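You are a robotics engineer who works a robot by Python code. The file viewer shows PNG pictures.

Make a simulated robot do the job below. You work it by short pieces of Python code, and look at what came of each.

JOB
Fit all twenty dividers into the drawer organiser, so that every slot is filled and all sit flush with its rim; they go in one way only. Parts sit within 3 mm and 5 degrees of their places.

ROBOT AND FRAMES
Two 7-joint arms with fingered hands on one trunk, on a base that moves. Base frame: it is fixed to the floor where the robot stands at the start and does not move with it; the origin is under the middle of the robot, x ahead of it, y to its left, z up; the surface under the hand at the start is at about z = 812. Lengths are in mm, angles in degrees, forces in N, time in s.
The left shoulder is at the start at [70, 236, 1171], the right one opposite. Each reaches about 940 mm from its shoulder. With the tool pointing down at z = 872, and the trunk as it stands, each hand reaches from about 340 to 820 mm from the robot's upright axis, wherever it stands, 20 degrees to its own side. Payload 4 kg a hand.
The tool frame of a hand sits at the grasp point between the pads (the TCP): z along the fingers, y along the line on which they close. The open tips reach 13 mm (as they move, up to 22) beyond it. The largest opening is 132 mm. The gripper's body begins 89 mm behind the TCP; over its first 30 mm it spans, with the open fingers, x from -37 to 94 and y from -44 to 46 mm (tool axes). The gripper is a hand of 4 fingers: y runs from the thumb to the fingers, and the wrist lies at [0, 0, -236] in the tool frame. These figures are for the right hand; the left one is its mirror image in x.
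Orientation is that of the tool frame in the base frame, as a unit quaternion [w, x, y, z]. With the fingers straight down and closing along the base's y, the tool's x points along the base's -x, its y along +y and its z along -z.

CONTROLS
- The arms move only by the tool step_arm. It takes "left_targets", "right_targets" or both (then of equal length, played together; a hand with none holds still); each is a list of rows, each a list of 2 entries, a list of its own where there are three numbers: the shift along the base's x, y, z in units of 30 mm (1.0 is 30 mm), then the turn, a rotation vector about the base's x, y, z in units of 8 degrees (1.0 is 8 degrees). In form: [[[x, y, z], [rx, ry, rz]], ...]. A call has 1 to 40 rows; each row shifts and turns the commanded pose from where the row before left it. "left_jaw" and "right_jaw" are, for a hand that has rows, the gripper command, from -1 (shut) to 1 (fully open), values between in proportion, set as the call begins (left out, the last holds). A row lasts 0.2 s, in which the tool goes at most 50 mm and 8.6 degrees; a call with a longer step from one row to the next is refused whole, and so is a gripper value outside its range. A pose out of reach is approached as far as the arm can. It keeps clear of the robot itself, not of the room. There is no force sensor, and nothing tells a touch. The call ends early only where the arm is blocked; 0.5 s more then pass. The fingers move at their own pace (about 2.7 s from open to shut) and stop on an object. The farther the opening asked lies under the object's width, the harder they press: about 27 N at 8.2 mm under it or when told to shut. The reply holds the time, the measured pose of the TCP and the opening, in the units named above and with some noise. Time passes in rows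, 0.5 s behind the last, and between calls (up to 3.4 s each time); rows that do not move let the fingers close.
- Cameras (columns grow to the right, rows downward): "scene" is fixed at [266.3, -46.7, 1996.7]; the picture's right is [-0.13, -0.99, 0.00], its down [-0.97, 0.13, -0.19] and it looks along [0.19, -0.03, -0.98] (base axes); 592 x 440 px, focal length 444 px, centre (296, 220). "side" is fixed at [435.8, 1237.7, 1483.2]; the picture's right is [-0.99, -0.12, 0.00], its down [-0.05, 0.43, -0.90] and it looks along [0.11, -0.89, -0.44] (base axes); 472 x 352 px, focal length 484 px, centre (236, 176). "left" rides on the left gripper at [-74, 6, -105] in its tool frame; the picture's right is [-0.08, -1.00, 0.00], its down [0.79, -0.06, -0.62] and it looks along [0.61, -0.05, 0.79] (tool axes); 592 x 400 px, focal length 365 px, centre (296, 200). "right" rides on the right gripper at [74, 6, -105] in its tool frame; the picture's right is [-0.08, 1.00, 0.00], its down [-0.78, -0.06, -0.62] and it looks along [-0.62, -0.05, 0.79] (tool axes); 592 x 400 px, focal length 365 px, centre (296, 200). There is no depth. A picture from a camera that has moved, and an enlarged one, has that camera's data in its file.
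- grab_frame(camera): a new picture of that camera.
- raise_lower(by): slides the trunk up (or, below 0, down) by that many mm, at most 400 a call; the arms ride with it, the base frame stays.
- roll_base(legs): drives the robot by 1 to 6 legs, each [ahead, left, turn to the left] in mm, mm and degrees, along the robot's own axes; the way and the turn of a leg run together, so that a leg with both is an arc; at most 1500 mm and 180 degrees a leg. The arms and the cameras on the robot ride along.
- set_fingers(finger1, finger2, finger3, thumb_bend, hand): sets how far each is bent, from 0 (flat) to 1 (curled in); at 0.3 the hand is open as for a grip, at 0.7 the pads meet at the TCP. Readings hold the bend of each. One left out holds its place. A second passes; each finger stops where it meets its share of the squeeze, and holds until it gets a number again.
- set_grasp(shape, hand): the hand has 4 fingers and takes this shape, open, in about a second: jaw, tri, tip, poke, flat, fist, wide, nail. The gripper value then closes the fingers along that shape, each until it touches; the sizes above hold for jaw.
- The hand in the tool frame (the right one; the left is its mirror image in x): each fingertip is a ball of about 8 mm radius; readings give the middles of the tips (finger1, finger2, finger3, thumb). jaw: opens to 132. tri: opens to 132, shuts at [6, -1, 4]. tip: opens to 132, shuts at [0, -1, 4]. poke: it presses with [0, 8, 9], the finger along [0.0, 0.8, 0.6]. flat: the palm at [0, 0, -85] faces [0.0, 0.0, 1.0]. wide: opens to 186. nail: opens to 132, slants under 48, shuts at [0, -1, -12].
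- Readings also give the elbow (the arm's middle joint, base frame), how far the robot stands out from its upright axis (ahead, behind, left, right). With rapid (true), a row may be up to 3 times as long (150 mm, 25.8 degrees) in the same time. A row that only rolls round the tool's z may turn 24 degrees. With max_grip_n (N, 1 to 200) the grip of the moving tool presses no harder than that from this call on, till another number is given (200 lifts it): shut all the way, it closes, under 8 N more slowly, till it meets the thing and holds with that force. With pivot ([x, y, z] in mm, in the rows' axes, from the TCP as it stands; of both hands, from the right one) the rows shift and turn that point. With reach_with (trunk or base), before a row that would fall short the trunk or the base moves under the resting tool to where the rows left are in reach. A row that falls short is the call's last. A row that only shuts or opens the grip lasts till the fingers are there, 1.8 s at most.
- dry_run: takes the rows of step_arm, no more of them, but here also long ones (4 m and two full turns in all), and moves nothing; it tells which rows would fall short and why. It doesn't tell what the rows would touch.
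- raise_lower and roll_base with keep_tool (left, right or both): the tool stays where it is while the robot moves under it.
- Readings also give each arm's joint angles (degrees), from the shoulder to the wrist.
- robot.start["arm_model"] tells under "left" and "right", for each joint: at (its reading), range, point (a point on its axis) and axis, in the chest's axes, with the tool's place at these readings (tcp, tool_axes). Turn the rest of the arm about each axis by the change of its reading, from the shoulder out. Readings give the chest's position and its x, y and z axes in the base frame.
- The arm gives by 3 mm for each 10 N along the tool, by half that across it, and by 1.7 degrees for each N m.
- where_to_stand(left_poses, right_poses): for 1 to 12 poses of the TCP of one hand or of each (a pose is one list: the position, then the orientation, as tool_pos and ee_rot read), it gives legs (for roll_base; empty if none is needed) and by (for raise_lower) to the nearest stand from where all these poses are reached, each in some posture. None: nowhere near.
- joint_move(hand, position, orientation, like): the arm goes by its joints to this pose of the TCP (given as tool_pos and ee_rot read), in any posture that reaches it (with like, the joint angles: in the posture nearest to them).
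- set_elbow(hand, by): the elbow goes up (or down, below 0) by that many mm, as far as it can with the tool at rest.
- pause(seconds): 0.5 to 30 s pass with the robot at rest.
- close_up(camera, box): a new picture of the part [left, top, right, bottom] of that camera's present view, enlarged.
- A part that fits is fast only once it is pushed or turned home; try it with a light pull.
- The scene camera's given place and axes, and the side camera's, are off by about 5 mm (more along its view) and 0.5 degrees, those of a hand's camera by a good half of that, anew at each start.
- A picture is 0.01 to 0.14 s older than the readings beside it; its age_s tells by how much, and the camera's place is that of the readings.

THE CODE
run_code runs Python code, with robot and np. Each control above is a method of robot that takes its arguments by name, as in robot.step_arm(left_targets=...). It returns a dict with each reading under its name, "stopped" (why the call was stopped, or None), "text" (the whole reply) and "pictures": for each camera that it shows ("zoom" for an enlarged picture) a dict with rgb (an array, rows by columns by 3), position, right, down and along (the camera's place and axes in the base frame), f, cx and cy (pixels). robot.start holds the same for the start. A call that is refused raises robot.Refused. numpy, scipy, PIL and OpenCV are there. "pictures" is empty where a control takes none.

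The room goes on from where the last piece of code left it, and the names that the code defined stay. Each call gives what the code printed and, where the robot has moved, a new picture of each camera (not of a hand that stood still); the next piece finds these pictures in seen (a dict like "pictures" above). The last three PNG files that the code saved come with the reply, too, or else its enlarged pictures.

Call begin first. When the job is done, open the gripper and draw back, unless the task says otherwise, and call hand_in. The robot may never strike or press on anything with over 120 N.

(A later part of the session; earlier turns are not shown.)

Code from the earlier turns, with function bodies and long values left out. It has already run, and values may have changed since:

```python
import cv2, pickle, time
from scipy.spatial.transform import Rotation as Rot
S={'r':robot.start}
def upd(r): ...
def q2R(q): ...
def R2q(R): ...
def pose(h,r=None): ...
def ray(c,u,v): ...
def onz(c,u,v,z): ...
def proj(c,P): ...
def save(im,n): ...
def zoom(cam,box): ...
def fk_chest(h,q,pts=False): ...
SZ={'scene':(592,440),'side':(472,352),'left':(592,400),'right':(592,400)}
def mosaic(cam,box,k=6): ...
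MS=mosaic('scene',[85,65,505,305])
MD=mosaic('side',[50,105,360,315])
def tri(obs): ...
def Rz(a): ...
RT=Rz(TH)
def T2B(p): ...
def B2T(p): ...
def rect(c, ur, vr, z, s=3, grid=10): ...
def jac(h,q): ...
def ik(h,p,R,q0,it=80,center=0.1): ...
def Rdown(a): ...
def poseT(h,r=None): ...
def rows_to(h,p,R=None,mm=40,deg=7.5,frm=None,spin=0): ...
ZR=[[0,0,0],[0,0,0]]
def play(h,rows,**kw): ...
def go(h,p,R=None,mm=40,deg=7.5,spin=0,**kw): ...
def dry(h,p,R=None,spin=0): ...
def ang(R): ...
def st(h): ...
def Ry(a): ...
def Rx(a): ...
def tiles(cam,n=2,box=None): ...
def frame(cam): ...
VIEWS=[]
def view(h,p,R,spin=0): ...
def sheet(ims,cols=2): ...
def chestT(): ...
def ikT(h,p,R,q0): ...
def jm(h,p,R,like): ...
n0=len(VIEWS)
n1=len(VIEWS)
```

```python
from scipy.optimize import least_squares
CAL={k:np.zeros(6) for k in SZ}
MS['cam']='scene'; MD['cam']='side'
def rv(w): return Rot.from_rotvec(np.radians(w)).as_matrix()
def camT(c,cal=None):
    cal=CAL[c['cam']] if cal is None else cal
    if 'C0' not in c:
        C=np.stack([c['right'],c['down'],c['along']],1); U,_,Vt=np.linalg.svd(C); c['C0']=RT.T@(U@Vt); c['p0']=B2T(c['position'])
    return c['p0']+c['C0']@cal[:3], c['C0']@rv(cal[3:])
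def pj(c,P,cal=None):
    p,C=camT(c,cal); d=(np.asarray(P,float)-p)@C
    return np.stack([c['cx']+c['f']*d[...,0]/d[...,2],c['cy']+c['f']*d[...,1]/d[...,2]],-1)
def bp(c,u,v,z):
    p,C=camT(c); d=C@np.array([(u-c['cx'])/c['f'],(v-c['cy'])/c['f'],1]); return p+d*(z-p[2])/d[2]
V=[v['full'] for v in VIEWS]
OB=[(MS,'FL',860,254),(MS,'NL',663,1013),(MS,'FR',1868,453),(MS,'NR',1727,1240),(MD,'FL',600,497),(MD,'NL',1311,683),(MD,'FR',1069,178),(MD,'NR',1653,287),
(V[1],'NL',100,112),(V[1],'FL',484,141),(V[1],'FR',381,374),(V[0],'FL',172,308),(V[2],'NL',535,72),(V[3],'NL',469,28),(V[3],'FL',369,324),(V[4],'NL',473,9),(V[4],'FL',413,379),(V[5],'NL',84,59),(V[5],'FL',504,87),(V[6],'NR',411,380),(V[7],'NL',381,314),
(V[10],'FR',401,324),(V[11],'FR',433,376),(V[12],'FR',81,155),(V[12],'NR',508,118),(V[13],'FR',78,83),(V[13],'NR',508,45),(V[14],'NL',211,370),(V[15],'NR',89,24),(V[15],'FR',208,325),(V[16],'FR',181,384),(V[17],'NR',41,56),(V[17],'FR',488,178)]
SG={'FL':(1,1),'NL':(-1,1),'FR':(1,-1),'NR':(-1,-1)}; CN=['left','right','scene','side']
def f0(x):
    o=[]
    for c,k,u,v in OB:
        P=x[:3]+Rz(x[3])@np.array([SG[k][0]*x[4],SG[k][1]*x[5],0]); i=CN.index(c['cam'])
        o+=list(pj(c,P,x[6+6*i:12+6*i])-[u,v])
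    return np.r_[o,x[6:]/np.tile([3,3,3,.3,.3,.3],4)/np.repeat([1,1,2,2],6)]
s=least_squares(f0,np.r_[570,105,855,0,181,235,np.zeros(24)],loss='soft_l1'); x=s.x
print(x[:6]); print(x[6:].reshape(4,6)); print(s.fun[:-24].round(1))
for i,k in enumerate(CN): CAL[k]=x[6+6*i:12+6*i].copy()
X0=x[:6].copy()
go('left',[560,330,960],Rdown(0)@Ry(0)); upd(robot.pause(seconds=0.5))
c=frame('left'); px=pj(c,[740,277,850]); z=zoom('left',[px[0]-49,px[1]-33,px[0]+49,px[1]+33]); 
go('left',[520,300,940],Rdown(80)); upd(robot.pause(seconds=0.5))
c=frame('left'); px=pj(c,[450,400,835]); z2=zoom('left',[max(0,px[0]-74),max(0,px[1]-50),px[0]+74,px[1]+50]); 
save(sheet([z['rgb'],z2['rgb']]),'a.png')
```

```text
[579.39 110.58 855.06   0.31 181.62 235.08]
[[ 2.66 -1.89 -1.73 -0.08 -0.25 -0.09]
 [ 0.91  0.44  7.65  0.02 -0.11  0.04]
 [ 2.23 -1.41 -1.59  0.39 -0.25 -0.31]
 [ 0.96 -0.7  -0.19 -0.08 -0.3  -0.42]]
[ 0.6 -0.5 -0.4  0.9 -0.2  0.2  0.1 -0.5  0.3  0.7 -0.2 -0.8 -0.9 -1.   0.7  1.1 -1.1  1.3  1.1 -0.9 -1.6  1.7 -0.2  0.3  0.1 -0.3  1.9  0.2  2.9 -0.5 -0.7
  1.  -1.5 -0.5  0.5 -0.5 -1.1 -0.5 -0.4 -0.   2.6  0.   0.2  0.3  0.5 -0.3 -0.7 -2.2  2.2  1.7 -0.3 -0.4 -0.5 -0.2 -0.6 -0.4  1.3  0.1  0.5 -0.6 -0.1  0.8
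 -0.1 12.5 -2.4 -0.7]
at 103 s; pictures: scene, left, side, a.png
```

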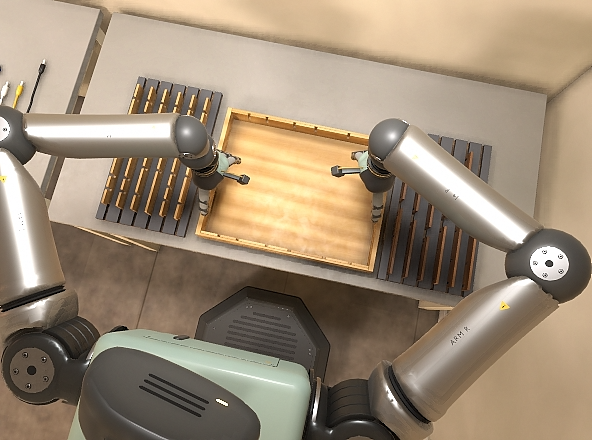

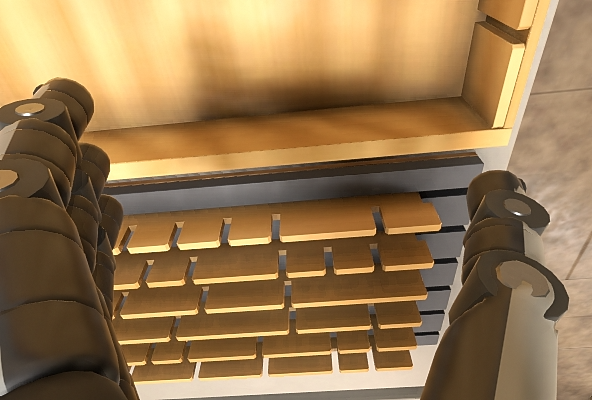

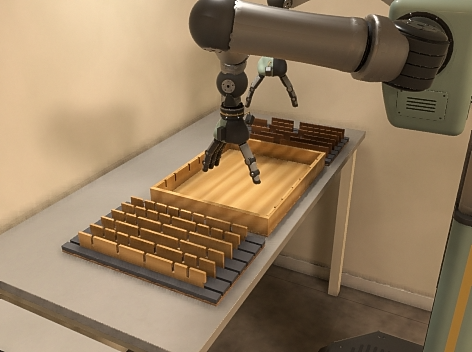

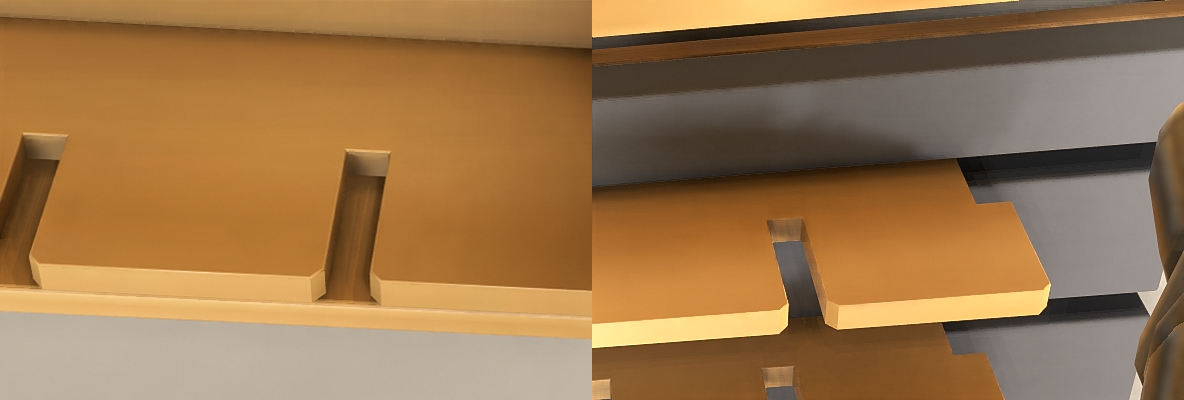

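```python
D=dict(U=181.6,V=235.3,ws=6.8,H=50.,LL=349.8,pit=37.8,wn=6.8,ov=12.,stp=7.,th=6.,wall=12.,nd=25.,sd=25.)
for i,v in enumerate([277.5,227.7,150.7,91,-0.3,-68]): D['s%d'%i]=(v-104.8)*1.003
# long dividers: local x points to the stepped end (row 1), origin top centre
LONG={'L1':([1,2,4,6,8],600,180),'L2':([1,2,3,5,7,8],560.3,0),'L3':([1,3,6,8],520.5,0),'L4':([1,2,4,6],480.7,0),'L5':([1,2,3,5,6,7,8],441,180),'L6':([1,3,4,5,6,7,8],401.2,180)}
# short dividers: slots spanned, u centre, v, yaw (local +x points to lowest slot index)
SHORT={'a':([4,5],640.1,-175,0),'b':([2,3,4],481.6,-175,0),'c':([4,5],616.2,-215,0),'d':([0,1,2],469.6,-215,180),'e':([0,1],680,-255,0),'f':([2,3],576.4,-255,0),'g':([3,4],451.7,-255,0),
'h':([4,5],616.2,-295,0),'i':([0,1,2],469.6,-295,0),'j':([0,1],725.6,-335,0),'k':([2,3],622.3,-335,0),'l':([1,2,3],474.6,-335,0),'m':([4,5],640.1,-375,0),'n':([2,3,4],481.6,-375,180)}
def notches(n,D):
    if n in LONG: return [(4.5-k)*D['pit'] for k in LONG[n][0]]
    s=[D['s%d'%i] for i in SHORT[n][0]]; m=(s[0]+s[-1])/2; return [a-m for a in s]
def model(n,D):
    E=[];B=[]; H=D['H']; t=D['th']/2; X,Y,Z=np.eye(3)
    def e(p,q,a,b): E.append([p,q,a,b])
    if n=='tray':
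        U,V,w=D['U'],D['V'],D['wall']; ss=[D['s%d'%i] for i in range(6)]; h=D['ws']/2
        for s in(1,-1):
            e([s*U,-V,0],[s*U,V,0],s*X,Z); e([-U,s*V,0],[U,s*V,0],s*Y,Z); e([-U+w,s*(V-w),0],[U-w,s*(V-w),0],-s*Y,Z)
            for s2 in(1,-1): e([s*U,s2*V,0],[s*U,s2*V,-H],s*X,s2*Y)
            B+=[[[-U,min(s*V,s*(V-w)),-H-3],[U,max(s*V,s*(V-w)),0]],[[min(s*U,s*(U-w/2)),-V,-H-3],[max(s*U,s*(U-w/2)),V,0]]]
            ed=[V-w]+[a+k*h for a in ss for k in(1,-1)]+[-V+w]; xi=s*(U-w); xo=s*(U-w/2)
            for i in range(7):
                e([xi,ed[2*i]-2,0],[xi,ed[2*i+1]+2,0],-s*X,Z); B.append([[min(xi,xo),ed[2*i+1],-H],[max(xi,xo),ed[2*i],0]])
            dp=D['sd'] if s>0 else H
            for a in ss:
                for k in(1,-1): e([xi,a+k*h,-3.5],[xi,a+k*h,-dp+1],-s*X,-k*Y)
            if s>0: B.append([[xi,-V,-H],[xo,V,-dp]])
    else:
        ns=notches(n,D); h=D['wn']/2; nd=D['nd']
        if n in LONG:
            L=D['LL']/2; ed=[L]+[a+k*h for a in ns for k in(1,-1)]+[-L]; xs=L-D['stp']
            for s in(1,-1):
                for i in range(len(ns)+1): e([ed[2*i]-1.5,s*t,0],[ed[2*i+1]+1.5,s*t,0],s*Y,Z)
                for i,a in enumerate(ed[1:-1]): e([a,s*t,-3.5],[a,s*t,-nd],s*Y,X if i%2 else -X)
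                e([L,s*t,-3.5],[L,s*t,-25],s*Y,X); e([xs,s*t,-25],[xs,s*t,-H],s*Y,X); e([-L,s*t,-3.5],[-L,s*t,-H],s*Y,-X); e([-L,s*t,-H],[xs,s*t,-H],s*Y,-Z)
            for i in range(len(ns)+1): B.append([[ed[2*i+1],-t,-nd],[ed[2*i],t,0]])
            B.append([[-L,-t,-H],[xs,t,-nd]])
        else:
            L=ns[0]+D['ov']; ed=[L]+[a+k*h for a in ns for k in(1,-1)]+[-L]
            for s in(1,-1):
                e([L,s*t,0],[-L,s*t,0],s*Y,Z); e([s*L,t,0],[s*L,-t,0],s*X,Z)
                for k in(1,-1): e([k*L,s*t,0],[k*L,s*t,-H+3],s*Y,k*X)
                for i,a in enumerate(ed[1:-1]): e([a,s*t,-nd],[a,s*t,-H+3.5],s*Y,X if i%2 else -X)
                for i in range(len(ns)+1): e([ed[2*i]-1.5,s*t,-H],[ed[2*i+1]+1.5,s*t,-H],s*Y,-Z)
            for i in range(len(ns)+1): B.append([[ed[2*i+1],-t,-H],[ed[2*i],t,-nd]])
            B.append([[-L,-t,-nd],[L,t,0]])
    return np.array(E,float),np.array(B,float)
def s2T(u,v):  # from first rectification to calibrated frame
    px=proj(MS,T2B([u,v,855])); return bp(MS,px[0],px[1],855)
P={'tray':(X0[:3].copy(),Rz(X0[3]))}
for n,(ks,v,a) in LONG.items(): P[n]=(s2T(593,v),Rz(a+X0[3]))
for n,(ks,u,v,a) in SHORT.items(): P[n]=(s2T(u,v),Rz(a+X0[3]))
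def visible(cp,W,occ):
    ok=np.ones(len(W),bool)
    for (p,R,B) in occ:
        o=(cp-p)@R; w=(W-p)@R; d=o-w; d[np.abs(d)<1e-9]=1e-9
        lo=B[:,0].min(0);hi=B[:,1].max(0); t1=(lo-w)/d;t2=(hi-w)/d
        m=np.where(ok&(np.maximum(t1,t2).min(1)>np.maximum(np.minimum(t1,t2).max(1),0)))[0]
        if len(m)==0: continue
        t1=(B[None,:,0]+0.15-w[m,None])/d[m,None]; t2=(B[None,:,1]-0.15-w[m,None])/d[m,None]
        tn=np.minimum(t1,t2).max(2); tf=np.maximum(t1,t2).min(2)
        ok[m[((tf>np.maximum(tn,0))&(tn<1)).any(1)]]=False
    return ok
RACKZ=817
def occl():
    o=[(P[n][0],P[n][1],model(n,D)[1]) for n in P]
    o.append((np.zeros(3),np.eye(3),np.array([[[370,355,700],[830,630,RACKZ]],[[370,-410,700],[830,-135,RACKZ]]],float))); return o
def samples(c,n,occ,step=4):
    E,_=model(n,D); p,R=P[n]; cp,C=camT(c)
    ln=np.linalg.norm(E[:,1]-E[:,0],axis=1); k=np.maximum(2,(ln/step).astype(int)); ei=np.repeat(np.arange(len(E)),k); tt=np.concatenate([(np.arange(a)+.5)/a for a in k])
    W=(E[ei,0]+(E[ei,1]-E[ei,0])*tt[:,None])@R.T+p; d=cp-W; dist=np.linalg.norm(d,axis=1); d/=dist[:,None]
    fa=(E[ei,2]@R.T*d).sum(1); fb=(E[ei,3]@R.T*d).sum(1)
    px=pj(c,W); h,w=c['rgb'].shape[:2]
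    ok=(np.maximum(fa,fb)>0.05)&(px[:,0]>6)&(px[:,1]>6)&(px[:,0]<w-6)&(px[:,1]<h-6)&((W-cp)@C[:,2]>20)
    i=np.where(ok)[0]
    if len(i): i=i[visible(cp,W[i],occ)]
    tg=pj(c,W[i]+((E[ei[i],1]-E[ei[i],0])/ln[ei[i],None])@R.T*0.5)-px[i]; tl=np.linalg.norm(tg,axis=1); sc_=c['f']/((W[i]-cp)@C[:,2])
    g=tl*2/sc_>0.25; i=i[g]
    return dict(ei=ei[i],tt=tt[i],px=px[i],tg=tg[g]/tl[g,None],sc=sc_[g],fa=fa[i],fb=fb[i])
def overlay(c,names=None,k=1,col=(0,255,255),step=2):
    im=cv2.resize(c['rgb'],None,fx=k,fy=k,interpolation=cv2.INTER_CUBIC); occ=occl()
    for n in names or P:
        for x,y in samples(c,n,occ,step)['px']*k: im[int(y),int(x)]=col; im[int(y),max(0,int(x)-1)]=(0,0,255)
    return im
save(sheet([overlay(V[i],k=1.5) for i in (8,9,11,17)]),'a.png')
```

```text
at 103 s; pictures: a.png
```

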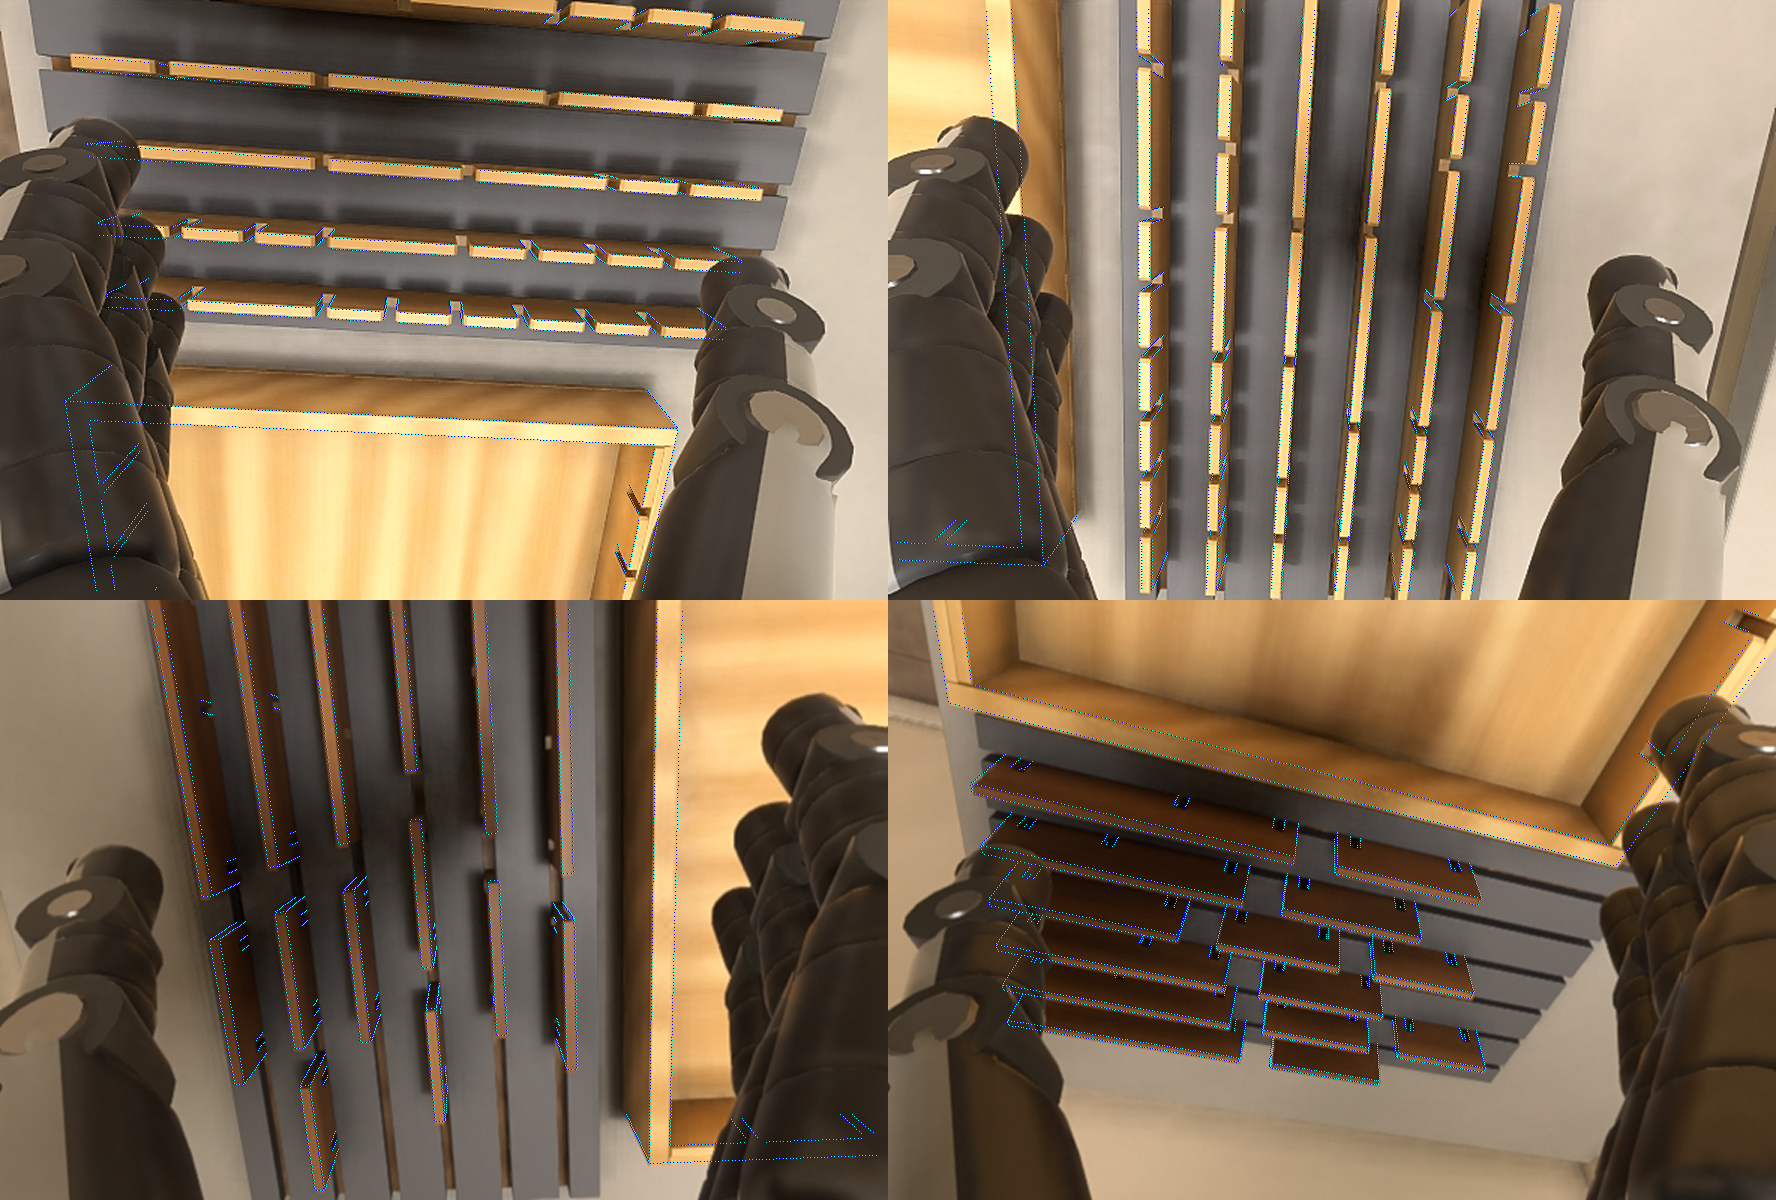

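```python
from scipy.ndimage import gaussian_filter1d
def robot_spheres(r):
    o=[]
    for h in('left','right'):
        p,R=poseT(h,r); L=[]
        for f in r[h+'_fingertips']:
            s=1 if f[1]>0 else -1; a=np.clip((abs(f[1])-15)/60,-0.2,1.3)
            ch=np.array([[f[0],f[1],f[2],10],[f[0],s*(33+a*42),-12-a*7,11.5],[f[0],s*(46+a*20),-42-a*8,14],[f[0],s*33,-90,14]])
            for i in range(3):
                for t in np.linspace(0,1,5): L.append(ch[i]*(1-t)+ch[i+1]*t)
        L=np.array(L); o.append(np.c_[L[:,:3]@R.T+p,L[:,3],np.zeros(len(L))])
        sx=1 if h=='right' else -1
        L=np.array([[0,0,-125,50],[0,0,-170,45],[0,0,-205,45],[0,0,-236,50],[sx*74,6,-112,26],[sx*55,6,-135,18]],float); o.append(np.c_[L[:,:3]@R.T+p,L[:,3],np.full(len(L),1 if h=='left' else 2)])
        c=np.array(r['chest position']); C=np.array(r['chest axes']).T; PP=B2T(fk_chest(h,r[h+'_joint angles'],True)[2]@C.T+c)
        for a,b,rad,k in[(5,4,52,3),(4,3,62,9),(3,1,70,8)]:
            o.append(np.array([list(PP[a]*(1-t)+PP[b]*t)+[rad,0] for t in np.linspace(0,1,k)]))
    return np.vstack(o)
def unhid(c,W):
    if 'sph' not in c:
        s=robot_spheres(c['r']); c['sph']=s[s[:,4]!={'left':1,'right':2}.get(c['cam'],9)]
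    s=c['sph']; cp,_=camT(c); d=W-cp; L=np.linalg.norm(d,axis=1); d=d/L[:,None]; q=s[:,:3]-cp
    t=np.clip(d@q.T,0,L[:,None]); d2=(q**2).sum(1)[None]-2*t*(d@q.T)+t*t
    return ~(d2<s[:,3][None]**2).any(1)
def match(c,n,occ,rng=1.5,step=4,thr=2.0,sig=None):
    s=samples(c,n,occ,step)
    if len(s['ei'])==0: return None
    E,_=model(n,D); p,R=P[n]; W=(E[s['ei'],0]+(E[s['ei'],1]-E[s['ei'],0])*s['tt'][:,None])@R.T+p
    k=unhid(c,W); s={a:b[k] for a,b in s.items()}
    if len(s['ei'])==0: return None
    nr=np.stack([-s['tg'][:,1],s['tg'][:,0]],1); Wp=np.maximum(rng*s['sc'],1.5); M=int(np.ceil(Wp.max()))+5
    o=np.arange(-M,M+.01,0.5); tl=np.linspace(-1,1,7)[None]*np.clip(s['sc']*1.2,1.5,8)[:,None]
    pts=s['px'][:,None,None]+o[None,:,None,None]*nr[:,None,None]+tl[:,None,:,None]*s['tg'][:,None,None]-0.5
    N=len(nr); pts=pts.reshape(N,-1,2).astype(np.float32)
    if 'fl' not in c: c['fl']=c['rgb'].astype(np.float32)
    I=cv2.remap(c['fl'],pts[...,0],pts[...,1],cv2.INTER_LINEAR,borderMode=cv2.BORDER_REPLICATE).reshape(N,len(o),7,3).mean(2)
    G=np.linalg.norm(gaussian_filter1d(I,2.0,axis=1,order=1),axis=2)*2
    pk=np.zeros_like(G,bool); pk[:,1:-1]=(G[:,1:-1]>=G[:,:-2])&(G[:,1:-1]>G[:,2:])
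    scr=np.where(pk&(np.abs(o)[None]<=Wp[:,None])&(G>thr),G*np.exp(-0.5*(o[None]/Wp[:,None]/(sig or 0.7))**2),0)
    j=scr.argmax(1); a=np.arange(N); ok=scr[a,j]>0; j=np.clip(j,1,len(o)-2)
    den=G[a,j-1]-2*G[a,j]+G[a,j+1]; off=o[j]+0.5*np.clip(0.5*(G[a,j-1]-G[a,j+1])/np.where(np.abs(den)<1e-9,-1e-9,den),-.5,.5)
    A=I[a,np.clip(j-5,0,len(o)-1)];B=I[a,np.clip(j+5,0,len(o)-1)]
    wood=lambda I:(I[:,0]-I[:,2])/(I[:,0]+10)
    ok&=np.maximum(wood(A),wood(B))>0.27
    if ok.sum()==0: return None
    return dict(c=c,n=n,ei=s['ei'][ok],tt=s['tt'][ok],q=(s['px']+nr*off[:,None])[ok],nr=nr[ok],sc=s['sc'][ok],g=G[a,j][ok],tot=N)
def resid(m,E,p,R,cp,C):
    W=(E[m['ei'],0]+(E[m['ei'],1]-E[m['ei'],0])*m['tt'][:,None])@R.T+p; c=m['c']; d=(W-cp)@C
    px=np.stack([c['cx']+c['f']*d[:,0]/d[:,2],c['cy']+c['f']*d[:,1]/d[:,2]],1)
    r=((px-m['q'])*m['nr']).sum(1)/m['sc']
    gc=np.stack([m['nr'][:,0],m['nr'][:,1],-(m['nr'][:,0]*d[:,0]+m['nr'][:,1]*d[:,1])/d[:,2]],1)*(c['f']/d[:,2]/m['sc'])[:,None]
    return r,gc,d,W
K=np.pi/180
def bundle(ms,objs,cams=(),dims=(),it=4,sc=0.25,pri=(5,2),verbose=True):
    io={n:6*i for i,n in enumerate(objs)}; ic={k:6*len(objs)+6*i for i,k in enumerate(cams)}; b0=6*(len(objs)+len(cams)); N=b0+len(dims)
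    acc=np.zeros(N)
    for _ in range(it):
        Es={n:model(n,D)[0] for n in set(m['n'] for m in ms)}
        dE={n:[(model(n,{**D,k:D[k]+0.1})[0]-Es[n])/0.1 for k in dims] for n in Es}
        A=np.zeros((N,N)); b=np.zeros(N); rs=[]
        for m in ms:
            n=m['n']; p,R=P[n]; cp,C=camT(m['c']); r,gc,d,W=resid(m,Es[n],p,R,cp,C); gw=gc@C.T; cols=[];J=[]
            if n in io: cols+=range(io[n],io[n]+6); J+=[gw,np.cross(W-p,gw)*K]
            k=m['c']['cam']
            if k in ic: cols+=range(ic[k],ic[k]+6); J+=[-gc,-np.cross(d,gc)*K]
            if dims: cols+=range(b0,N); J.append(np.stack([((e[m['ei'],0]+(e[m['ei'],1]-e[m['ei'],0])*m['tt'][:,None])*(gw@R)).sum(1) for e in dE[n]],1))
            m['res']=r; rs.append(r)
            if not cols: continue
            J=np.hstack(J); w=1/(1+(r/sc)**2)*np.clip(m['g']/8,0.2,1)/(0.15**2+(0.4/m['sc'])**2)
            A[np.ix_(cols,cols)]+=J.T@(J*w[:,None]); b[cols]-=J.T@(w*r)
        pw=np.r_[np.tile(np.repeat(1/np.array(pri,float)**2,3),len(objs)+len(cams)),np.ones(len(dims))]
        dx=np.linalg.solve(A+np.diag(pw),b-pw*acc); acc+=dx
        for n,i in io.items(): P[n]=(P[n][0]+dx[i:i+3],rv(dx[i+3:i+6])@P[n][1])
        for k,i in ic.items(): CAL[k]=CAL[k]+dx[i:i+6]
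        for j,k in enumerate(dims): D[k]+=dx[b0+j]
    r=np.concatenate(rs)
    if verbose: print('n',len(r),'med',np.median(np.abs(r)).round(3),'inl',(np.abs(r)<0.4).mean().round(2))
    return np.sqrt(np.diag(np.linalg.inv(A+np.diag(pw))))
PICS=[MS,MD]; MS['r']=MD['r']=None
r0=dict(robot.start); r0.update({'left_tool_pos':[330.6,559.9,1150.3],'left_ee_rot':[0,1,0,0],'left_joint angles':[10.9,143.7,-16.0,100.5,-78.4,51.3,2.7]}); MS['r']=MD['r']=r0
for i,v in enumerate(VIEWS):
    for t in v['tiles']: t['r']=v['r']; t['vi']=i; PICS.append(t)
def allmatch(pics,names,rng,step=5,**kw):
    occ=occl(); return [m for c in pics for n in names for m in [match(c,n,occ,rng,step,**kw)] if m]
t=time.time()
for rng,sc_,dm in[(2.5,1.0,()),(2,0.5,()),(1.5,0.3,list(D)),(1.0,0.25,list(D))]:
    ms=allmatch(PICS,list(P),rng); bundle(ms,list(P),CN,dm,sc=sc_); print(time.time()-t)
for k in CN: print(k,CAL[k])
print({k:round(float(v),2) for k,v in D.items()})
def eul(R): return Rot.from_matrix(R).as_euler('ZYX',degrees=True)
for n in P: print(n,P[n][0],eul(P[n][1]))
```

```text
n 20805 med 0.317 inl 0.58
23.017738580703735
n 21181 med 0.272 inl 0.63
25.807230472564697
n 20701 med 0.185 inl 0.71
28.753998041152954
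n 19163 med 0.155 inl 0.77
32.132784605026245
left [ 2.88 -2.77 -0.65 -0.21 -0.16 -0.25]
right [ 1.41 -0.3   8.32 -0.   -0.24  0.13]
scene [ 3.14  0.07 -1.72  0.47 -0.28 -0.27]
side [ 0.92  0.31  1.48 -0.03 -0.31 -0.27]
{'U': 181.65, 'V': 235.64, 'ws': 6.68, 'H': 49.88, 'LL': 350.2, 'pit': 37.97, 'wn': 6.93, 'ov': 11.92, 'stp': 6.42, 'th': 5.91, 'wall': 11.56, 'nd': 25.05, 'sd': 25.02, 's0': 173.81, 's1': 123.91, 's2': 45.93, 's3': -14.04, 's4': -105.93, 's5': -173.87}
tray [579.87 110.29 854.89] [ 0.26 -0.04 -0.02]
L1 [600.74 608.77 855.22] [-179.78    0.07   -0.24]
L2 [600.89 568.81 855.2 ] [ 0.2  -0.07  0.31]
L3 [601.07 528.83 855.19] [ 0.2  -0.07  0.14]
L4 [601.19 488.88 855.17] [ 0.21 -0.07 -0.06]
L5 [601.34 448.92 855.21] [-179.79    0.04    0.18]
L6 [601.52 408.93 855.17] [-179.79    0.01    0.13]
a [ 650.77 -170.53  855.18] [ 0.2  -0.16 -0.1 ]
b [ 491.81 -171.06  854.97] [ 0.15 -0.09  0.02]
c [ 626.97 -210.6   855.08] [ 0.24 -0.04 -0.01]
d [ 480.1  -211.09  854.97] [-179.84    0.09    0.39]
e [ 691.19 -250.5   855.06] [ 0.3  -0.2  -0.25]
f [ 587.24 -250.81  854.98] [ 0.1   0.01 -0.11]
g [ 462.11 -251.15  854.96] [0.08 0.   0.17]
h [ 627.31 -290.71  854.97] [ 0.17 -0.04  0.28]
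i [ 480.28 -291.15  854.93] [ 0.18 -0.07 -0.06]
j [ 737.41 -330.26  855.11] [0.19 0.06 0.29]
k [ 633.54 -330.72  855.02] [ 0.2  -0.02  0.24]
l [ 485.48 -331.22  854.85] [ 0.21 -0.13 -0.23]
m [ 651.69 -370.62  854.93] [ 0.17 -0.04  0.16]
n [ 492.51 -371.09  854.89] [-179.77    0.1     0.27]
at 103 s; pictures: none, as the robot has not moved
```

```python
def camfit(ms,it=5,pri=(2,0.5)):
    x=np.zeros(6); pw=np.repeat(1/np.array(pri,float)**2,3)
    for _ in range(it):
        A=np.diag(pw); b=-pw*x; rs=[]
        for m in ms:
            cp,C=camT(m['c']); cp=cp+x[:3]; C=rv(x[3:])@C
            r,gc,d,W=resid(m,model(m['n'],D)[0],*P[m['n']],cp,C); gw=gc@C.T; J=np.hstack([-gw,-np.cross(W-cp,gw)*K])
            w=1/(1+(r/.25)**2)*np.clip(m['g']/8,0.2,1)/(0.15**2+(0.4/m['sc'])**2); A=A+J.T@(J*w[:,None]); b=b-J.T@(w*r); rs.append(r)
        x=x+np.linalg.solve(A,b)
    return x,np.median(np.abs(np.concatenate(rs)))
ms=allmatch(PICS,list(P),1.5); bundle(ms,list(P),CN,list(D))
for i in range(len(VIEWS)):
    mm=[m for m in ms if m['c'].get('vi')==i]; r=np.concatenate([m['res'] for m in mm])
    x,md=camfit(mm); print(i,VIEWS[i]['cam'],len(r),np.median(np.abs(r)).round(2),'->',md.round(2),x)
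for c in(MS,MD):
    r=np.concatenate([m['res'] for m in ms if m['c'] is c]); print(len(r),np.median(np.abs(r)))
```

```text
n 20343 med 0.17 inl 0.72
0 left 1173 0.9 -> 0.06 [ 1.03 -2.34  0.53  0.18  0.06  0.09]
1 left 1124 0.19 -> 0.18 [-0.87 -0.   -0.76 -0.04 -0.14  0.03]
2 left 1199 0.09 -> 0.06 [ 1.24  0.02  0.61 -0.06  0.13  0.1 ]
3 left 724 0.7 -> 0.07 [ 0.86 -1.03  0.22  0.27  0.14  0.07]
4 left 564 0.61 -> 0.05 [ 1.33 -2.05 -0.28  0.21  0.12 -0.  ]
5 left 413 0.29 -> 0.07 [-1.86  0.13 -0.35  0.01 -0.2  -0.03]
6 left 559 0.36 -> 0.08 [-2.01  0.96  1.5  -0.01 -0.22  0.14]
7 left 1043 0.15 -> 0.05 [-1.18  0.92  0.65 -0.15 -0.23  0.08]
8 left 811 0.1 -> 0.05 [-1.02 -0.39  0.21  0.09 -0.25  0.01]
9 left 952 0.14 -> 0.05 [ 0.88 -1.19  0.03  0.24  0.07  0.01]
10 right 1183 0.34 -> 0.09 [-0.17 -0.58 -0.29  0.06 -0.14 -0.02]
11 right 912 0.32 -> 0.08 [-1.26 -0.18  0.04  0.09 -0.1  -0.02]
12 right 981 0.14 -> 0.11 [-0.19 -0.19  0.07  0.02 -0.02 -0.01]
13 right 479 0.25 -> 0.06 [-0.99 -0.11 -1.15  0.03 -0.17 -0.04]
14 right 538 0.54 -> 0.18 [-0.1  -0.51 -0.37  0.02 -0.05  0.02]
15 right 537 0.84 -> 0.1 [-0.66 -0.02 -2.13  0.03 -0.1   0.03]
16 right 469 1.03 -> 0.11 [-0.62 -1.62 -0.31  0.06 -0.28 -0.  ]
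17 right 1072 0.14 -> 0.13 [-0.66 -0.06  0.01  0.01 -0.08  0.05]
2913 0.06492857896008902
2697 0.08565444610691228
at 103 s; pictures: none, as the robot has not moved
```

```python
def camT(c,cal=None):
    cal=CAL[c.get('key',c['cam'])] if cal is None else cal
    if 'C0' not in c:
        C=np.stack([c['right'],c['down'],c['along']],1); U,_,Vt=np.linalg.svd(C); c['C0']=RT.T@(U@Vt); c['p0']=B2T(c['position'])
    return c['p0']+c['C0']@cal[:3], c['C0']@rv(cal[3:])
def bundle(ms,objs,cams=(),dims=(),it=4,sc=0.25,pri=(5,2),cpri=None,verbose=True):
    io={n:6*i for i,n in enumerate(objs)}; ic={k:6*len(objs)+6*i for i,k in enumerate(cams)}; b0=6*(len(objs)+len(cams)); N=b0+len(dims)
    acc=np.zeros(N); f=lambda p:np.repeat(1/np.array(p,float)**2,6//len(p))
    pw=np.r_[np.tile(f(pri),len(objs)),np.tile(f(cpri or pri),len(cams)),np.ones(len(dims))]
    for _ in range(it):
        Es={n:model(n,D)[0] for n in set(m['n'] for m in ms)}
        dE={n:[(model(n,{**D,k:D[k]+0.1})[0]-Es[n])/0.1 for k in dims] for n in Es}
        A=np.zeros((N,N)); b=np.zeros(N); rs=[]
        for m in ms:
            n=m['n']; p,R=P[n]; cp,C=camT(m['c']); r,gc,d,W=resid(m,Es[n],p,R,cp,C); gw=gc@C.T; cols=[];J=[]
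            if n in io: cols+=range(io[n],io[n]+6); J+=[gw,np.cross(W-p,gw)*K]
            k=m['c'].get('key',m['c']['cam'])
            if k in ic: cols+=range(ic[k],ic[k]+6); J+=[-gc,-np.cross(d,gc)*K]
            if dims: cols+=range(b0,N); J.append(np.stack([((e[m['ei'],0]+(e[m['ei'],1]-e[m['ei'],0])*m['tt'][:,None])*(gw@R)).sum(1) for e in dE[n]],1))
            m['res']=r; rs.append(r)
            if not cols: continue
            J=np.hstack(J); w=1/(1+(r/sc)**2)*np.clip(m['g']/8,0.2,1)/(0.15**2+(0.4/m['sc'])**2)
            A[np.ix_(cols,cols)]+=J.T@(J*w[:,None]); b[cols]-=J.T@(w*r)
        dx=np.linalg.solve(A+np.diag(pw),b-pw*acc); acc+=dx
        for n,i in io.items(): P[n]=(P[n][0]+dx[i:i+3],rv(dx[i+3:i+6])@P[n][1])
        for k,i in ic.items(): CAL[k]=CAL[k]+dx[i:i+6]
        for j,k in enumerate(dims): D[k]+=dx[b0+j]
    r=np.concatenate(rs)
    if verbose: print('n',len(r),'med',np.median(np.abs(r)).round(3),'inl',(np.abs(r)<0.4).mean().round(2))
    return np.sqrt(np.diag(np.linalg.inv(A+np.diag(pw))))
for i,v in enumerate(VIEWS):
    k=(v['cam'],i); CAL[k]=CAL[v['cam']].copy(); v['key']=k; v['full']['key']=k; v['full']['r']=v['r']
    for t in v['tiles']: t['key']=k
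VK=[v['key'] for v in VIEWS]
D.update(pit=38.,s0=174.,s5=-174.)
dm=[k for k in D if k not in('pit','s0','s5')]
for rng,sc_ in[(2.5,.7),(2,.4),(1.5,.25),(1,.15),(1,.15)]:
    ms=allmatch(PICS,list(P),rng); bundle(ms,[n for n in P if n!='tray'],VK+['scene','side'],dm,sc=sc_,it=5)
print({k:round(float(v),2) for k,v in D.items()})
for k in VK+['scene','side']: print(k,CAL[k])
for n in P: print(n,P[n][0],eul(P[n][1]))
```

```text
n 20954 med 0.076 inl 0.9
n 20961 med 0.069 inl 0.92
n 20916 med 0.066 inl 0.94
n 20715 med 0.062 inl 0.95
n 20716 med 0.062 inl 0.95
{'U': 181.69, 'V': 235.84, 'ws': 6.73, 'H': 49.59, 'LL': 350.56, 'pit': 38.0, 'wn': 6.97, 'ov': 11.87, 'stp': 6.41, 'th': 5.91, 'wall': 11.57, 'nd': 24.79, 'sd': 25.05, 's0': 174.0, 's1': 124.0, 's2': 45.99, 's3': -14.01, 's4': -106.0, 's5': -174.0}
('left', 0) [ 0.37 -1.71 -0.77 -0.15  0.09 -0.19]
('left', 1) [ 0.8  -2.07 -0.3  -0.03  0.12 -0.14]
('left', 2) [ 1.57 -1.93 -0.93 -0.1   0.01 -0.27]
('left', 3) [ 1.79 -1.95 -0.43 -0.07  0.13 -0.15]
('left', 4) [ 0.81 -1.69 -0.23 -0.1   0.05 -0.2 ]
('left', 5) [ 0.87 -2.38 -0.34 -0.06  0.05 -0.17]
('left', 6) [ 0.65 -0.83 -1.36  0.    0.06 -0.26]
('left', 7) [ 1.6  -1.4  -0.66  0.03  0.02 -0.24]
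('left', 8) [ 1.7  -2.26 -1.07 -0.07  0.11 -0.2 ]
('left', 9) [ 1.68 -1.89 -0.73 -0.13  0.11 -0.23]
('right', 10) [ 0.36 -0.29  8.59 -0.11 -0.16  0.15]
('right', 11) [ 0.84 -1.14  8.   -0.05 -0.14  0.13]
('right', 12) [ 1.19 -0.66  8.02 -0.03 -0.22  0.13]
('right', 13) [ 1.69 -0.83  9.3  -0.03 -0.31  0.14]
('right', 14) [ 1.79 -1.29  8.57 -0.02 -0.22  0.13]
('right', 15) [ 1.16 -2.1   9.63 -0.08 -0.18  0.09]
('right', 16) [-0.31 -0.21  8.57 -0.2  -0.18  0.13]
('right', 17) [ 0.91 -0.24  8.29 -0.02 -0.15  0.09]
scene [ 4.09 -0.81 -2.5   0.43 -0.32 -0.29]
side [ 1.2   0.21  0.34 -0.04 -0.32 -0.3 ]
tray [579.86 110.3  854.82] [ 0.26 -0.04 -0.01]
L1 [600.62 609.16 855.07] [-179.75    0.04   -0.14]
L2 [600.8  569.16 855.07] [ 0.24 -0.04  0.19]
L3 [601.   529.15 855.05] [ 0.24 -0.04  0.13]
L4 [601.16 489.14 855.04] [ 0.24 -0.04  0.06]
L5 [601.33 449.12 855.07] [-179.75    0.05   -0.14]
L6 [601.5  409.13 855.07] [-179.75    0.04   -0.01]
a [ 651.01 -170.72  855.  ] [ 0.24 -0.12 -0.13]
b [ 492.03 -171.39  854.93] [ 0.23 -0.06 -0.17]
c [ 627.22 -210.86  854.97] [ 0.29 -0.16 -0.33]
d [ 480.25 -211.46  854.92] [-179.76    0.04    0.55]
e [ 691.34 -250.64  855.04] [ 0.32 -0.26 -0.21]
f [ 587.41 -251.08  854.92] [ 0.32 -0.17 -0.22]
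g [ 462.44 -251.61  854.81] [ 0.28 -0.07 -0.39]
h [ 627.53 -290.92  854.91] [ 0.29 -0.15 -0.17]
i [ 480.57 -291.53  854.87] [ 0.26 -0.08 -0.21]
j [ 737.68 -330.42  855.03] [ 0.3  -0.11 -0.11]
k [ 633.71 -330.91  854.97] [ 0.3  -0.16 -0.26]
l [ 485.74 -331.53  854.83] [ 0.25 -0.06 -0.34]
m [ 651.86 -370.83  854.92] [ 0.23 -0.02 -0.  ]
n [ 492.83 -371.49  854.86] [-179.75    0.07    0.11]
at 103 s; pictures: none, as the robot has not moved
```

```python
def joints_T(h,r):
    c=np.array(r['chest position']); C=np.array(r['chest axes']).T; _,_,PP,AA=fk_chest(h,r[h+'_joint angles'],True)
    return B2T(PP@C.T+c),B2T(AA@C.T)
def jcorr(h,r,dq,p,R):
    PP,AA=joints_T(h,r); w=(AA*dq[:,None]).sum(0)
    return p+(np.cross(AA,p-PP)*dq[:,None]*K).sum(0), rv(w)@R
def unpack(x): return x[:6],{'left':x[6:12],'right':x[12:18]},{'left':x[18:25],'right':x[25:32]}
def predcam(c,r,x):
    g,he,dq=unpack(x); h=c['cam']; p,C=camT(c,he[h]); p,C=jcorr(h,r,dq[h],p,C)
    o=np.array([580,110,855.]); G=rv(g[3:]); return o+g[:3]+G@(p-o),G@C
def f1(x,js):
    o=[]
    for v in VIEWS:
        c=v['full']; p,C=camT(c); p2,C2=predcam(c,v['r'],x)
        e=np.degrees(Rot.from_matrix(C2@C.T).as_rotvec()); 
        o+=list((p2+C2[:,2]*300-p-C[:,2]*300)/0.25)+list(e/0.05)
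    return np.r_[o,x[:6]/[5,5,5,1,1,1],x[6:18]/np.tile([3,3,6,.3,.3,.3],2),x[18:]/js]
for js in(1e-4,0.05,0.15):
    s=least_squares(f1,np.zeros(32),args=(js,)); e=s.fun[:6*len(VIEWS)].reshape(-1,6)*[.25,.25,.25,.05,.05,.05]
    print(js,'rms',e.std(0)); print(unpack(s.x))
print(e)
```

```text
0.0001 rms [0.42 0.56 0.58 0.03 0.04 0.02]
(array([ 0.13, -0.04, -0.13,  0.02, -0.06, -0.  ]), {'left': array([ 1.25, -1.75, -0.75, -0.05,  0.06, -0.21]), 'right': array([ 0.95, -0.63,  8.45, -0.04, -0.19,  0.12])}, {'left': array([-0.,  0., -0.,  0., -0., -0.,  0.]), 'right': array([ 0.,  0., -0., -0., -0., -0.,  0.])})
0.05 rms [0.4  0.48 0.58 0.03 0.04 0.03]
(array([ 0.3 , -0.01, -0.11,  0.03, -0.08, -0.03]), {'left': array([ 1.16, -1.73, -0.75, -0.06,  0.07, -0.24]), 'right': array([ 0.95, -0.43,  8.25, -0.05, -0.16,  0.1 ])}, {'left': array([ 0.01,  0.02, -0.02,  0.03,  0.01,  0.01,  0.01]), 'right': array([-0.01, -0.02, -0.05, -0.  ,  0.01, -0.02,  0.01])})
0.15 rms [0.4  0.48 0.57 0.03 0.04 0.03]
(array([ 0.3 , -0.01,  0.  ,  0.03, -0.08, -0.03]), {'left': array([ 1.19, -1.78, -0.65, -0.06,  0.05, -0.22]), 'right': array([ 0.9 , -0.44,  8.28, -0.05, -0.13,  0.07])}, {'left': array([ 0.01,  0.02, -0.03,  0.04,  0.02,  0.02,  0.04]), 'right': array([-0.01, -0.04, -0.07, -0.01,  0.03, -0.02,  0.06])})
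[[-0.37  0.58 -0.43 -0.01  0.04 -0.03]
 [ 0.01 -0.21  0.51  0.01  0.06 -0.01]
 [ 0.26  0.24 -0.2   0.01  0.02 -0.02]
 [ 0.05 -0.62  0.11 -0.06 -0.05  0.01]
 [-0.28  0.71  0.32  0.05 -0.02  0.02]
 [ 0.53 -0.17  0.48  0.03 -0.06  0.06]
 [ 0.47 -0.25 -0.87 -0.02 -0.01 -0.04]
 [ 0.08  0.28  0.21 -0.02  0.04 -0.  ]
 [-0.56 -0.52 -0.19  0.02  0.    0.  ]
 [ 0.04 -0.65 -0.03 -0.02  0.01 -0.02]
 [-0.71  0.45 -0.64 -0.02  0.02  0.  ]
 [ 0.78 -0.57 -0.49 -0.07 -0.06  0.  ]
 [-0.06  0.11 -0.56  0.   -0.02  0.02]
 [ 0.16 -0.21  0.75 -0.    0.06  0.04]
 [ 0.04  0.4   0.44 -0.04 -0.04  0.03]
 [ 0.29 -0.32  1.45  0.02 -0.02 -0.03]
 [-0.73  1.   -0.42 -0.01  0.07 -0.01]
 [-0.03 -0.24 -0.45 -0.05 -0.07 -0.04]]
at 103 s; pictures: none, as the robot has not moved
```

```python
CAL['left']=np.array([1.25,-1.75,-0.75,-0.05,0.06,-0.21]); CAL['right']=np.array([0.95,-0.63,8.45,-0.04,-0.19,0.12])
D.update(s1=124.,s2=46.,s3=-14.,s4=-106.,H=49.8,nd=24.9)
P0={k:(a.copy(),b.copy()) for k,(a,b) in P.items()}
def rr(): return {a:b for a,b in S['r'].items() if a not in('pictures','text')}
def perr(h,p,R):
    p0,R0=poseT(h); return np.asarray(p)-p0,np.degrees(Rot.from_matrix(R@R0.T).as_rotvec())
def toolT(h):   # precise tool pose, from the camera axes (4 decimals)
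    c=frame(h); p,C=camT(c,np.zeros(6)); return poseT(h)[0],C@HE0[h].T
HE0={}
for h in('left','right'):
    Rs=[poseT(h,v['r'])[1].T@camT(v['full'],np.zeros(6))[1] for v in VIEWS if v['cam']==h]; HE0[h]=Rot.from_matrix(Rs).mean().as_matrix()
def rel(h,d,w=(0,0,0),mm=40,deg=7.5,hold=0,**kw):
    d=T2B(d); w=T2B(w); n=int(max(1,np.ceil(np.linalg.norm(d)/mm),np.ceil(np.linalg.norm(w)/deg)))
    return play(h,[[list(map(float,d/n/30)),list(map(float,w/n/8))]]*n+[ZR]*hold,**kw)
def fine(h,p,R,n=3,tol=(0.3,0.1),v=False):
    for i in range(n):
        p0,R0=toolT(h); d=np.asarray(p)-p0; w=np.degrees(Rot.from_matrix(R@R0.T).as_rotvec())
        if v: print('err',d,w)
        if np.linalg.norm(d)<tol[0] and np.linalg.norm(w)<tol[1]: break
        rel(h,d,w,hold=1)
def base_to(u,v):
    x,y,hd=S['r']['robot x, y, heading']; g=T2B([u,v,0]); d=Rz(-hd)@np.array([g[0]-x,g[1]-y,0])
    r=upd(robot.roll_base(legs=[[float(d[0]),float(d[1]),0]])); print('base',B2T(list(r['robot x, y, heading'][:2])+[0]),r['robot x, y, heading'][2],r['stands out'])
go('right',[450,-200,1050],Rdown(180)); st('right')
go('left',[590,529,1000],Rdown(0),jaw=-0.78); st('left')
base_to(60,70)
def gx(n):
    xs=np.arange(-25,25.1,0.5); ns=np.array(notches(n,D))
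    sc_=[min(9,np.abs(ns[:,None]-(x+np.array([-23,0,23]))).min())-0.05*abs(x) for x in xs]; return xs[int(np.argmax(sc_))]
print({n:gx(n) for n in LONG})
def grasp_pose(n,x0,flip,dz):
    p,R=P[n]; a=ang(R)+(180 if flip else 0); Rt=Rdown(a)
    return p+R@np.array([x0,0,0])+Rt@np.array([0,0.7,0])+np.array([0,0,dz]),Rt
p,R=grasp_pose('L3',gx('L3'),0,25)
go('left',p,R); fine('left',p,R,4,v=True); st('left'); print(S['r']['left_fingertips'])
tp=P['tray'][0]+P['tray'][1]@[gx('L3'),-174,0]
print(dry('left',tp+[0,0,60],R)); print(ikT('left',tp,R,S['r']['left_joint angles']))
```

```text
right T [ 448.6 -203.4 1052. ] a -179.88 z [-0.11 -0.02] w 131.9 q [ 136   67 -132  127  -82   14   55] elb [ 236. -394. 1396.] t 106.1
left T [591.5 530.2 999.8] a 0.25 z [-0.13 -0.6 ] w 15.3 q [ 118   50 -131   93  -70   17   40] elb [ 332.  641. 1394.] t 108.9
base [56.04 66.27  0.  ] -19.7 [605.0, 288.0, 568.0, 628.0]
{'L1': np.float64(5.0), 'L2': np.float64(-5.0), 'L3': np.float64(0.0), 'L4': np.float64(5.0), 'L5': np.float64(-5.0), 'L6': np.float64(-11.5)}
err [-5.25 -3.24 -0.25] [-0.06 -0.26  0.25]
err [ 1.95  2.74 -1.35] [ 0.3   0.38 -0.36]
err [ 1.4  -0.75  1.65] [-0.1  -0.37  0.23]
err [ 1.94 -0.77  0.75] [-0.26  0.16 -0.34]
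left T [601.5 528.4 880.8] a 0.00 z [ 0.04 -0.23] w 14.8 q [  98   56 -125   80  -63   10   25] elb [ 342.  577. 1316.] t 115.0
[[-22.8, 15.2, 5.0], [-0.1, 15.3, 4.8], [22.4, 14.7, 5.4], [0.0, -15.8, 2.9]]
every row is in reach
(array([  84.94,  -18.61, -114.62,   51.52,  -68.84,   10.15,   73.19]), np.float64(3.1267352415012e-13), array([384.37,  99.63, -40.05]))
at 115 s; pictures: scene, right, left, side
```

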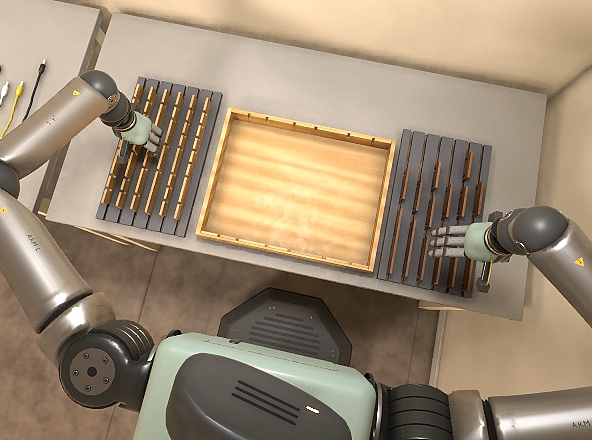

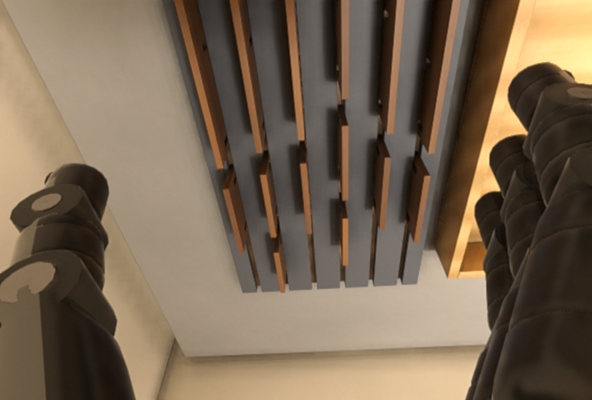

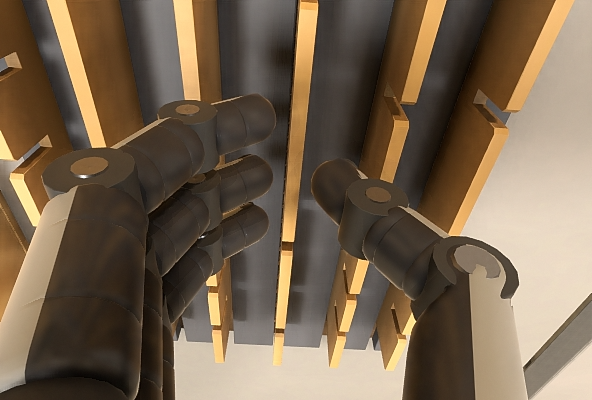

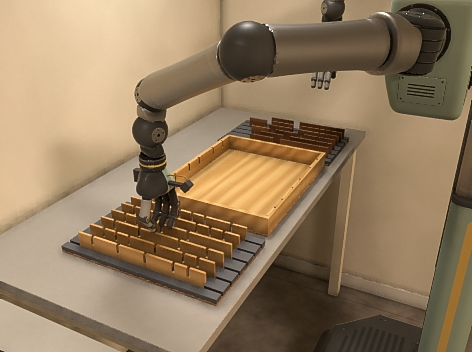

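```python
go('right',[520,-270,1060],Rdown(180),jaw=-0.8); st('right'); print(S['r']['stands out'])
ref=toolT('left')
def show(tag,h='left'):
    p0,R0=toolT(h); print('%-14s'%tag,p0-ref[0],np.degrees(Rot.from_matrix(R0@ref[1].T).as_rotvec()),np.array(S['r'][h+'_joint angles']),S['r']['chest position'][2])
show('start')
upd(robot.pause(seconds=1)); show('pause')
for i in range(2): play('left',[ZR]); show('zero')
play('left',[ZR]*8); show('zero8')
for i in range(4): rel('left',[0,0.5,0]); show('+v.5')
for i in range(4): rel('left',[0,-0.5,0]); show('-v.5')
for i in range(3): rel('left',[0.7,0,0]); show('+u.7')
for i in range(3): rel('left',[-0.7,0,0]); show('-u.7')
upd(robot.pause(seconds=1)); show('pause')
```

```text
right T [ 523.2 -271.2 1057.4] a -179.88 z [-0.11 -0.02] w 56.4 q [ 131   57 -130  116  -77   16   53] elb [ 301. -446. 1427.] t 116.6
[597.0, 288.0, 586.0, 596.0]
start          [0. 0. 0.] [ 0. -0. -0.] [  98.1   55.7 -124.8   79.7  -62.6    9.4   24.8] 1303.7
pause          [ 0.32  0.01 -0.1 ] [-0.01  0.01 -0.  ] [  98.1   55.7 -124.8   79.7  -62.6    9.5   24.8] 1303.1
zero           [ 0.32  0.01 -0.1 ] [-0.01  0.01 -0.  ] [  98.1   55.7 -124.8   79.7  -62.6    9.5   24.8] 1303.1
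zero           [ 0.28  0.1  -0.1 ] [-0.01  0.01 -0.  ] [  98.1   55.7 -124.8   79.7  -62.6    9.5   24.8] 1303.1
zero8          [ 0.28  0.1  -0.1 ] [-0.01  0.01 -0.01] [  98.1   55.7 -124.8   79.7  -62.6    9.5   24.8] 1303.1
+v.5           [ 0.32  0.01 -0.1 ] [-0.01  0.01 -0.  ] [  98.1   55.7 -124.8   79.7  -62.6    9.5   24.8] 1303.1
+v.5           [ 0.32  0.01 -0.1 ] [-0.01  0.01 -0.  ] [  98.1   55.7 -124.8   79.7  -62.6    9.5   24.8] 1303.1
+v.5           [ 1.04  1.54 -0.9 ] [ 0.04 -0.04 -0.01] [  98.1   55.8 -124.8   79.5  -62.6    9.5   24.6] 1303.1
+v.5           [ 1.01  1.64 -1.  ] [ 0.04 -0.04 -0.01] [  98.1   55.8 -124.8   79.5  -62.6    9.5   24.6] 1303.1
-v.5           [-0.03  1.26  0.8 ] [ 0.14 -0.07 -0.02] [  98.2   56.  -124.8   79.7  -62.7    9.4   24.5] 1303.1
-v.5           [0.52 2.1  0.6 ] [ 0.08 -0.06 -0.08] [  98.1   55.9 -124.7   79.7  -62.7    9.4   24.6] 1303.1
-v.5           [-0.67  0.4   0.1 ] [ 0.07 -0.08 -0.09] [  98.1   55.8 -124.7   79.7  -62.7    9.4   24.7] 1303.1
-v.5           [-1.05 -1.23  0.3 ] [ 0.07 -0.07 -0.  ] [  98.1   55.8 -124.6   80.   -62.8    9.3   24.9] 1303.1
+u.7           [-0.57  0.11  0.4 ] [ 0.05 -0.02 -0.08] [  98.1   55.7 -124.6   79.6  -62.8    9.5   24.7] 1303.1
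+u.7           [ 1.43 -0.44 -1.3 ] [ 0.03 -0.05 -0.06] [  98.    55.4 -124.6   79.3  -62.8    9.6   24.7] 1303.1
+u.7           [ 2.13 -0.62 -0.5 ] [0.04 0.05 0.08] [  97.9   55.3 -124.5   79.1  -62.8    9.7   24.6] 1303.1
-u.7           [0.82 1.57 0.2 ] [ 0.04 -0.02 -0.04] [  98.    55.5 -124.5   79.2  -62.8    9.6   24.6] 1303.1
-u.7           [1.1  0.18 0.3 ] [ 0.13 -0.07 -0.05] [  98.    55.6 -124.5   79.4  -62.8    9.5   24.6] 1303.1
-u.7           [1.1  0.18 0.4 ] [ 0.12 -0.08 -0.05] [  98.    55.6 -124.5   79.4  -62.8    9.5   24.6] 1303.1
pause          [1.14 0.09 0.4 ] [ 0.12 -0.07 -0.06] [  98.    55.6 -124.5   79.4  -62.8    9.5   24.6] 1303.1
at 128 s; pictures: scene, right, side
```

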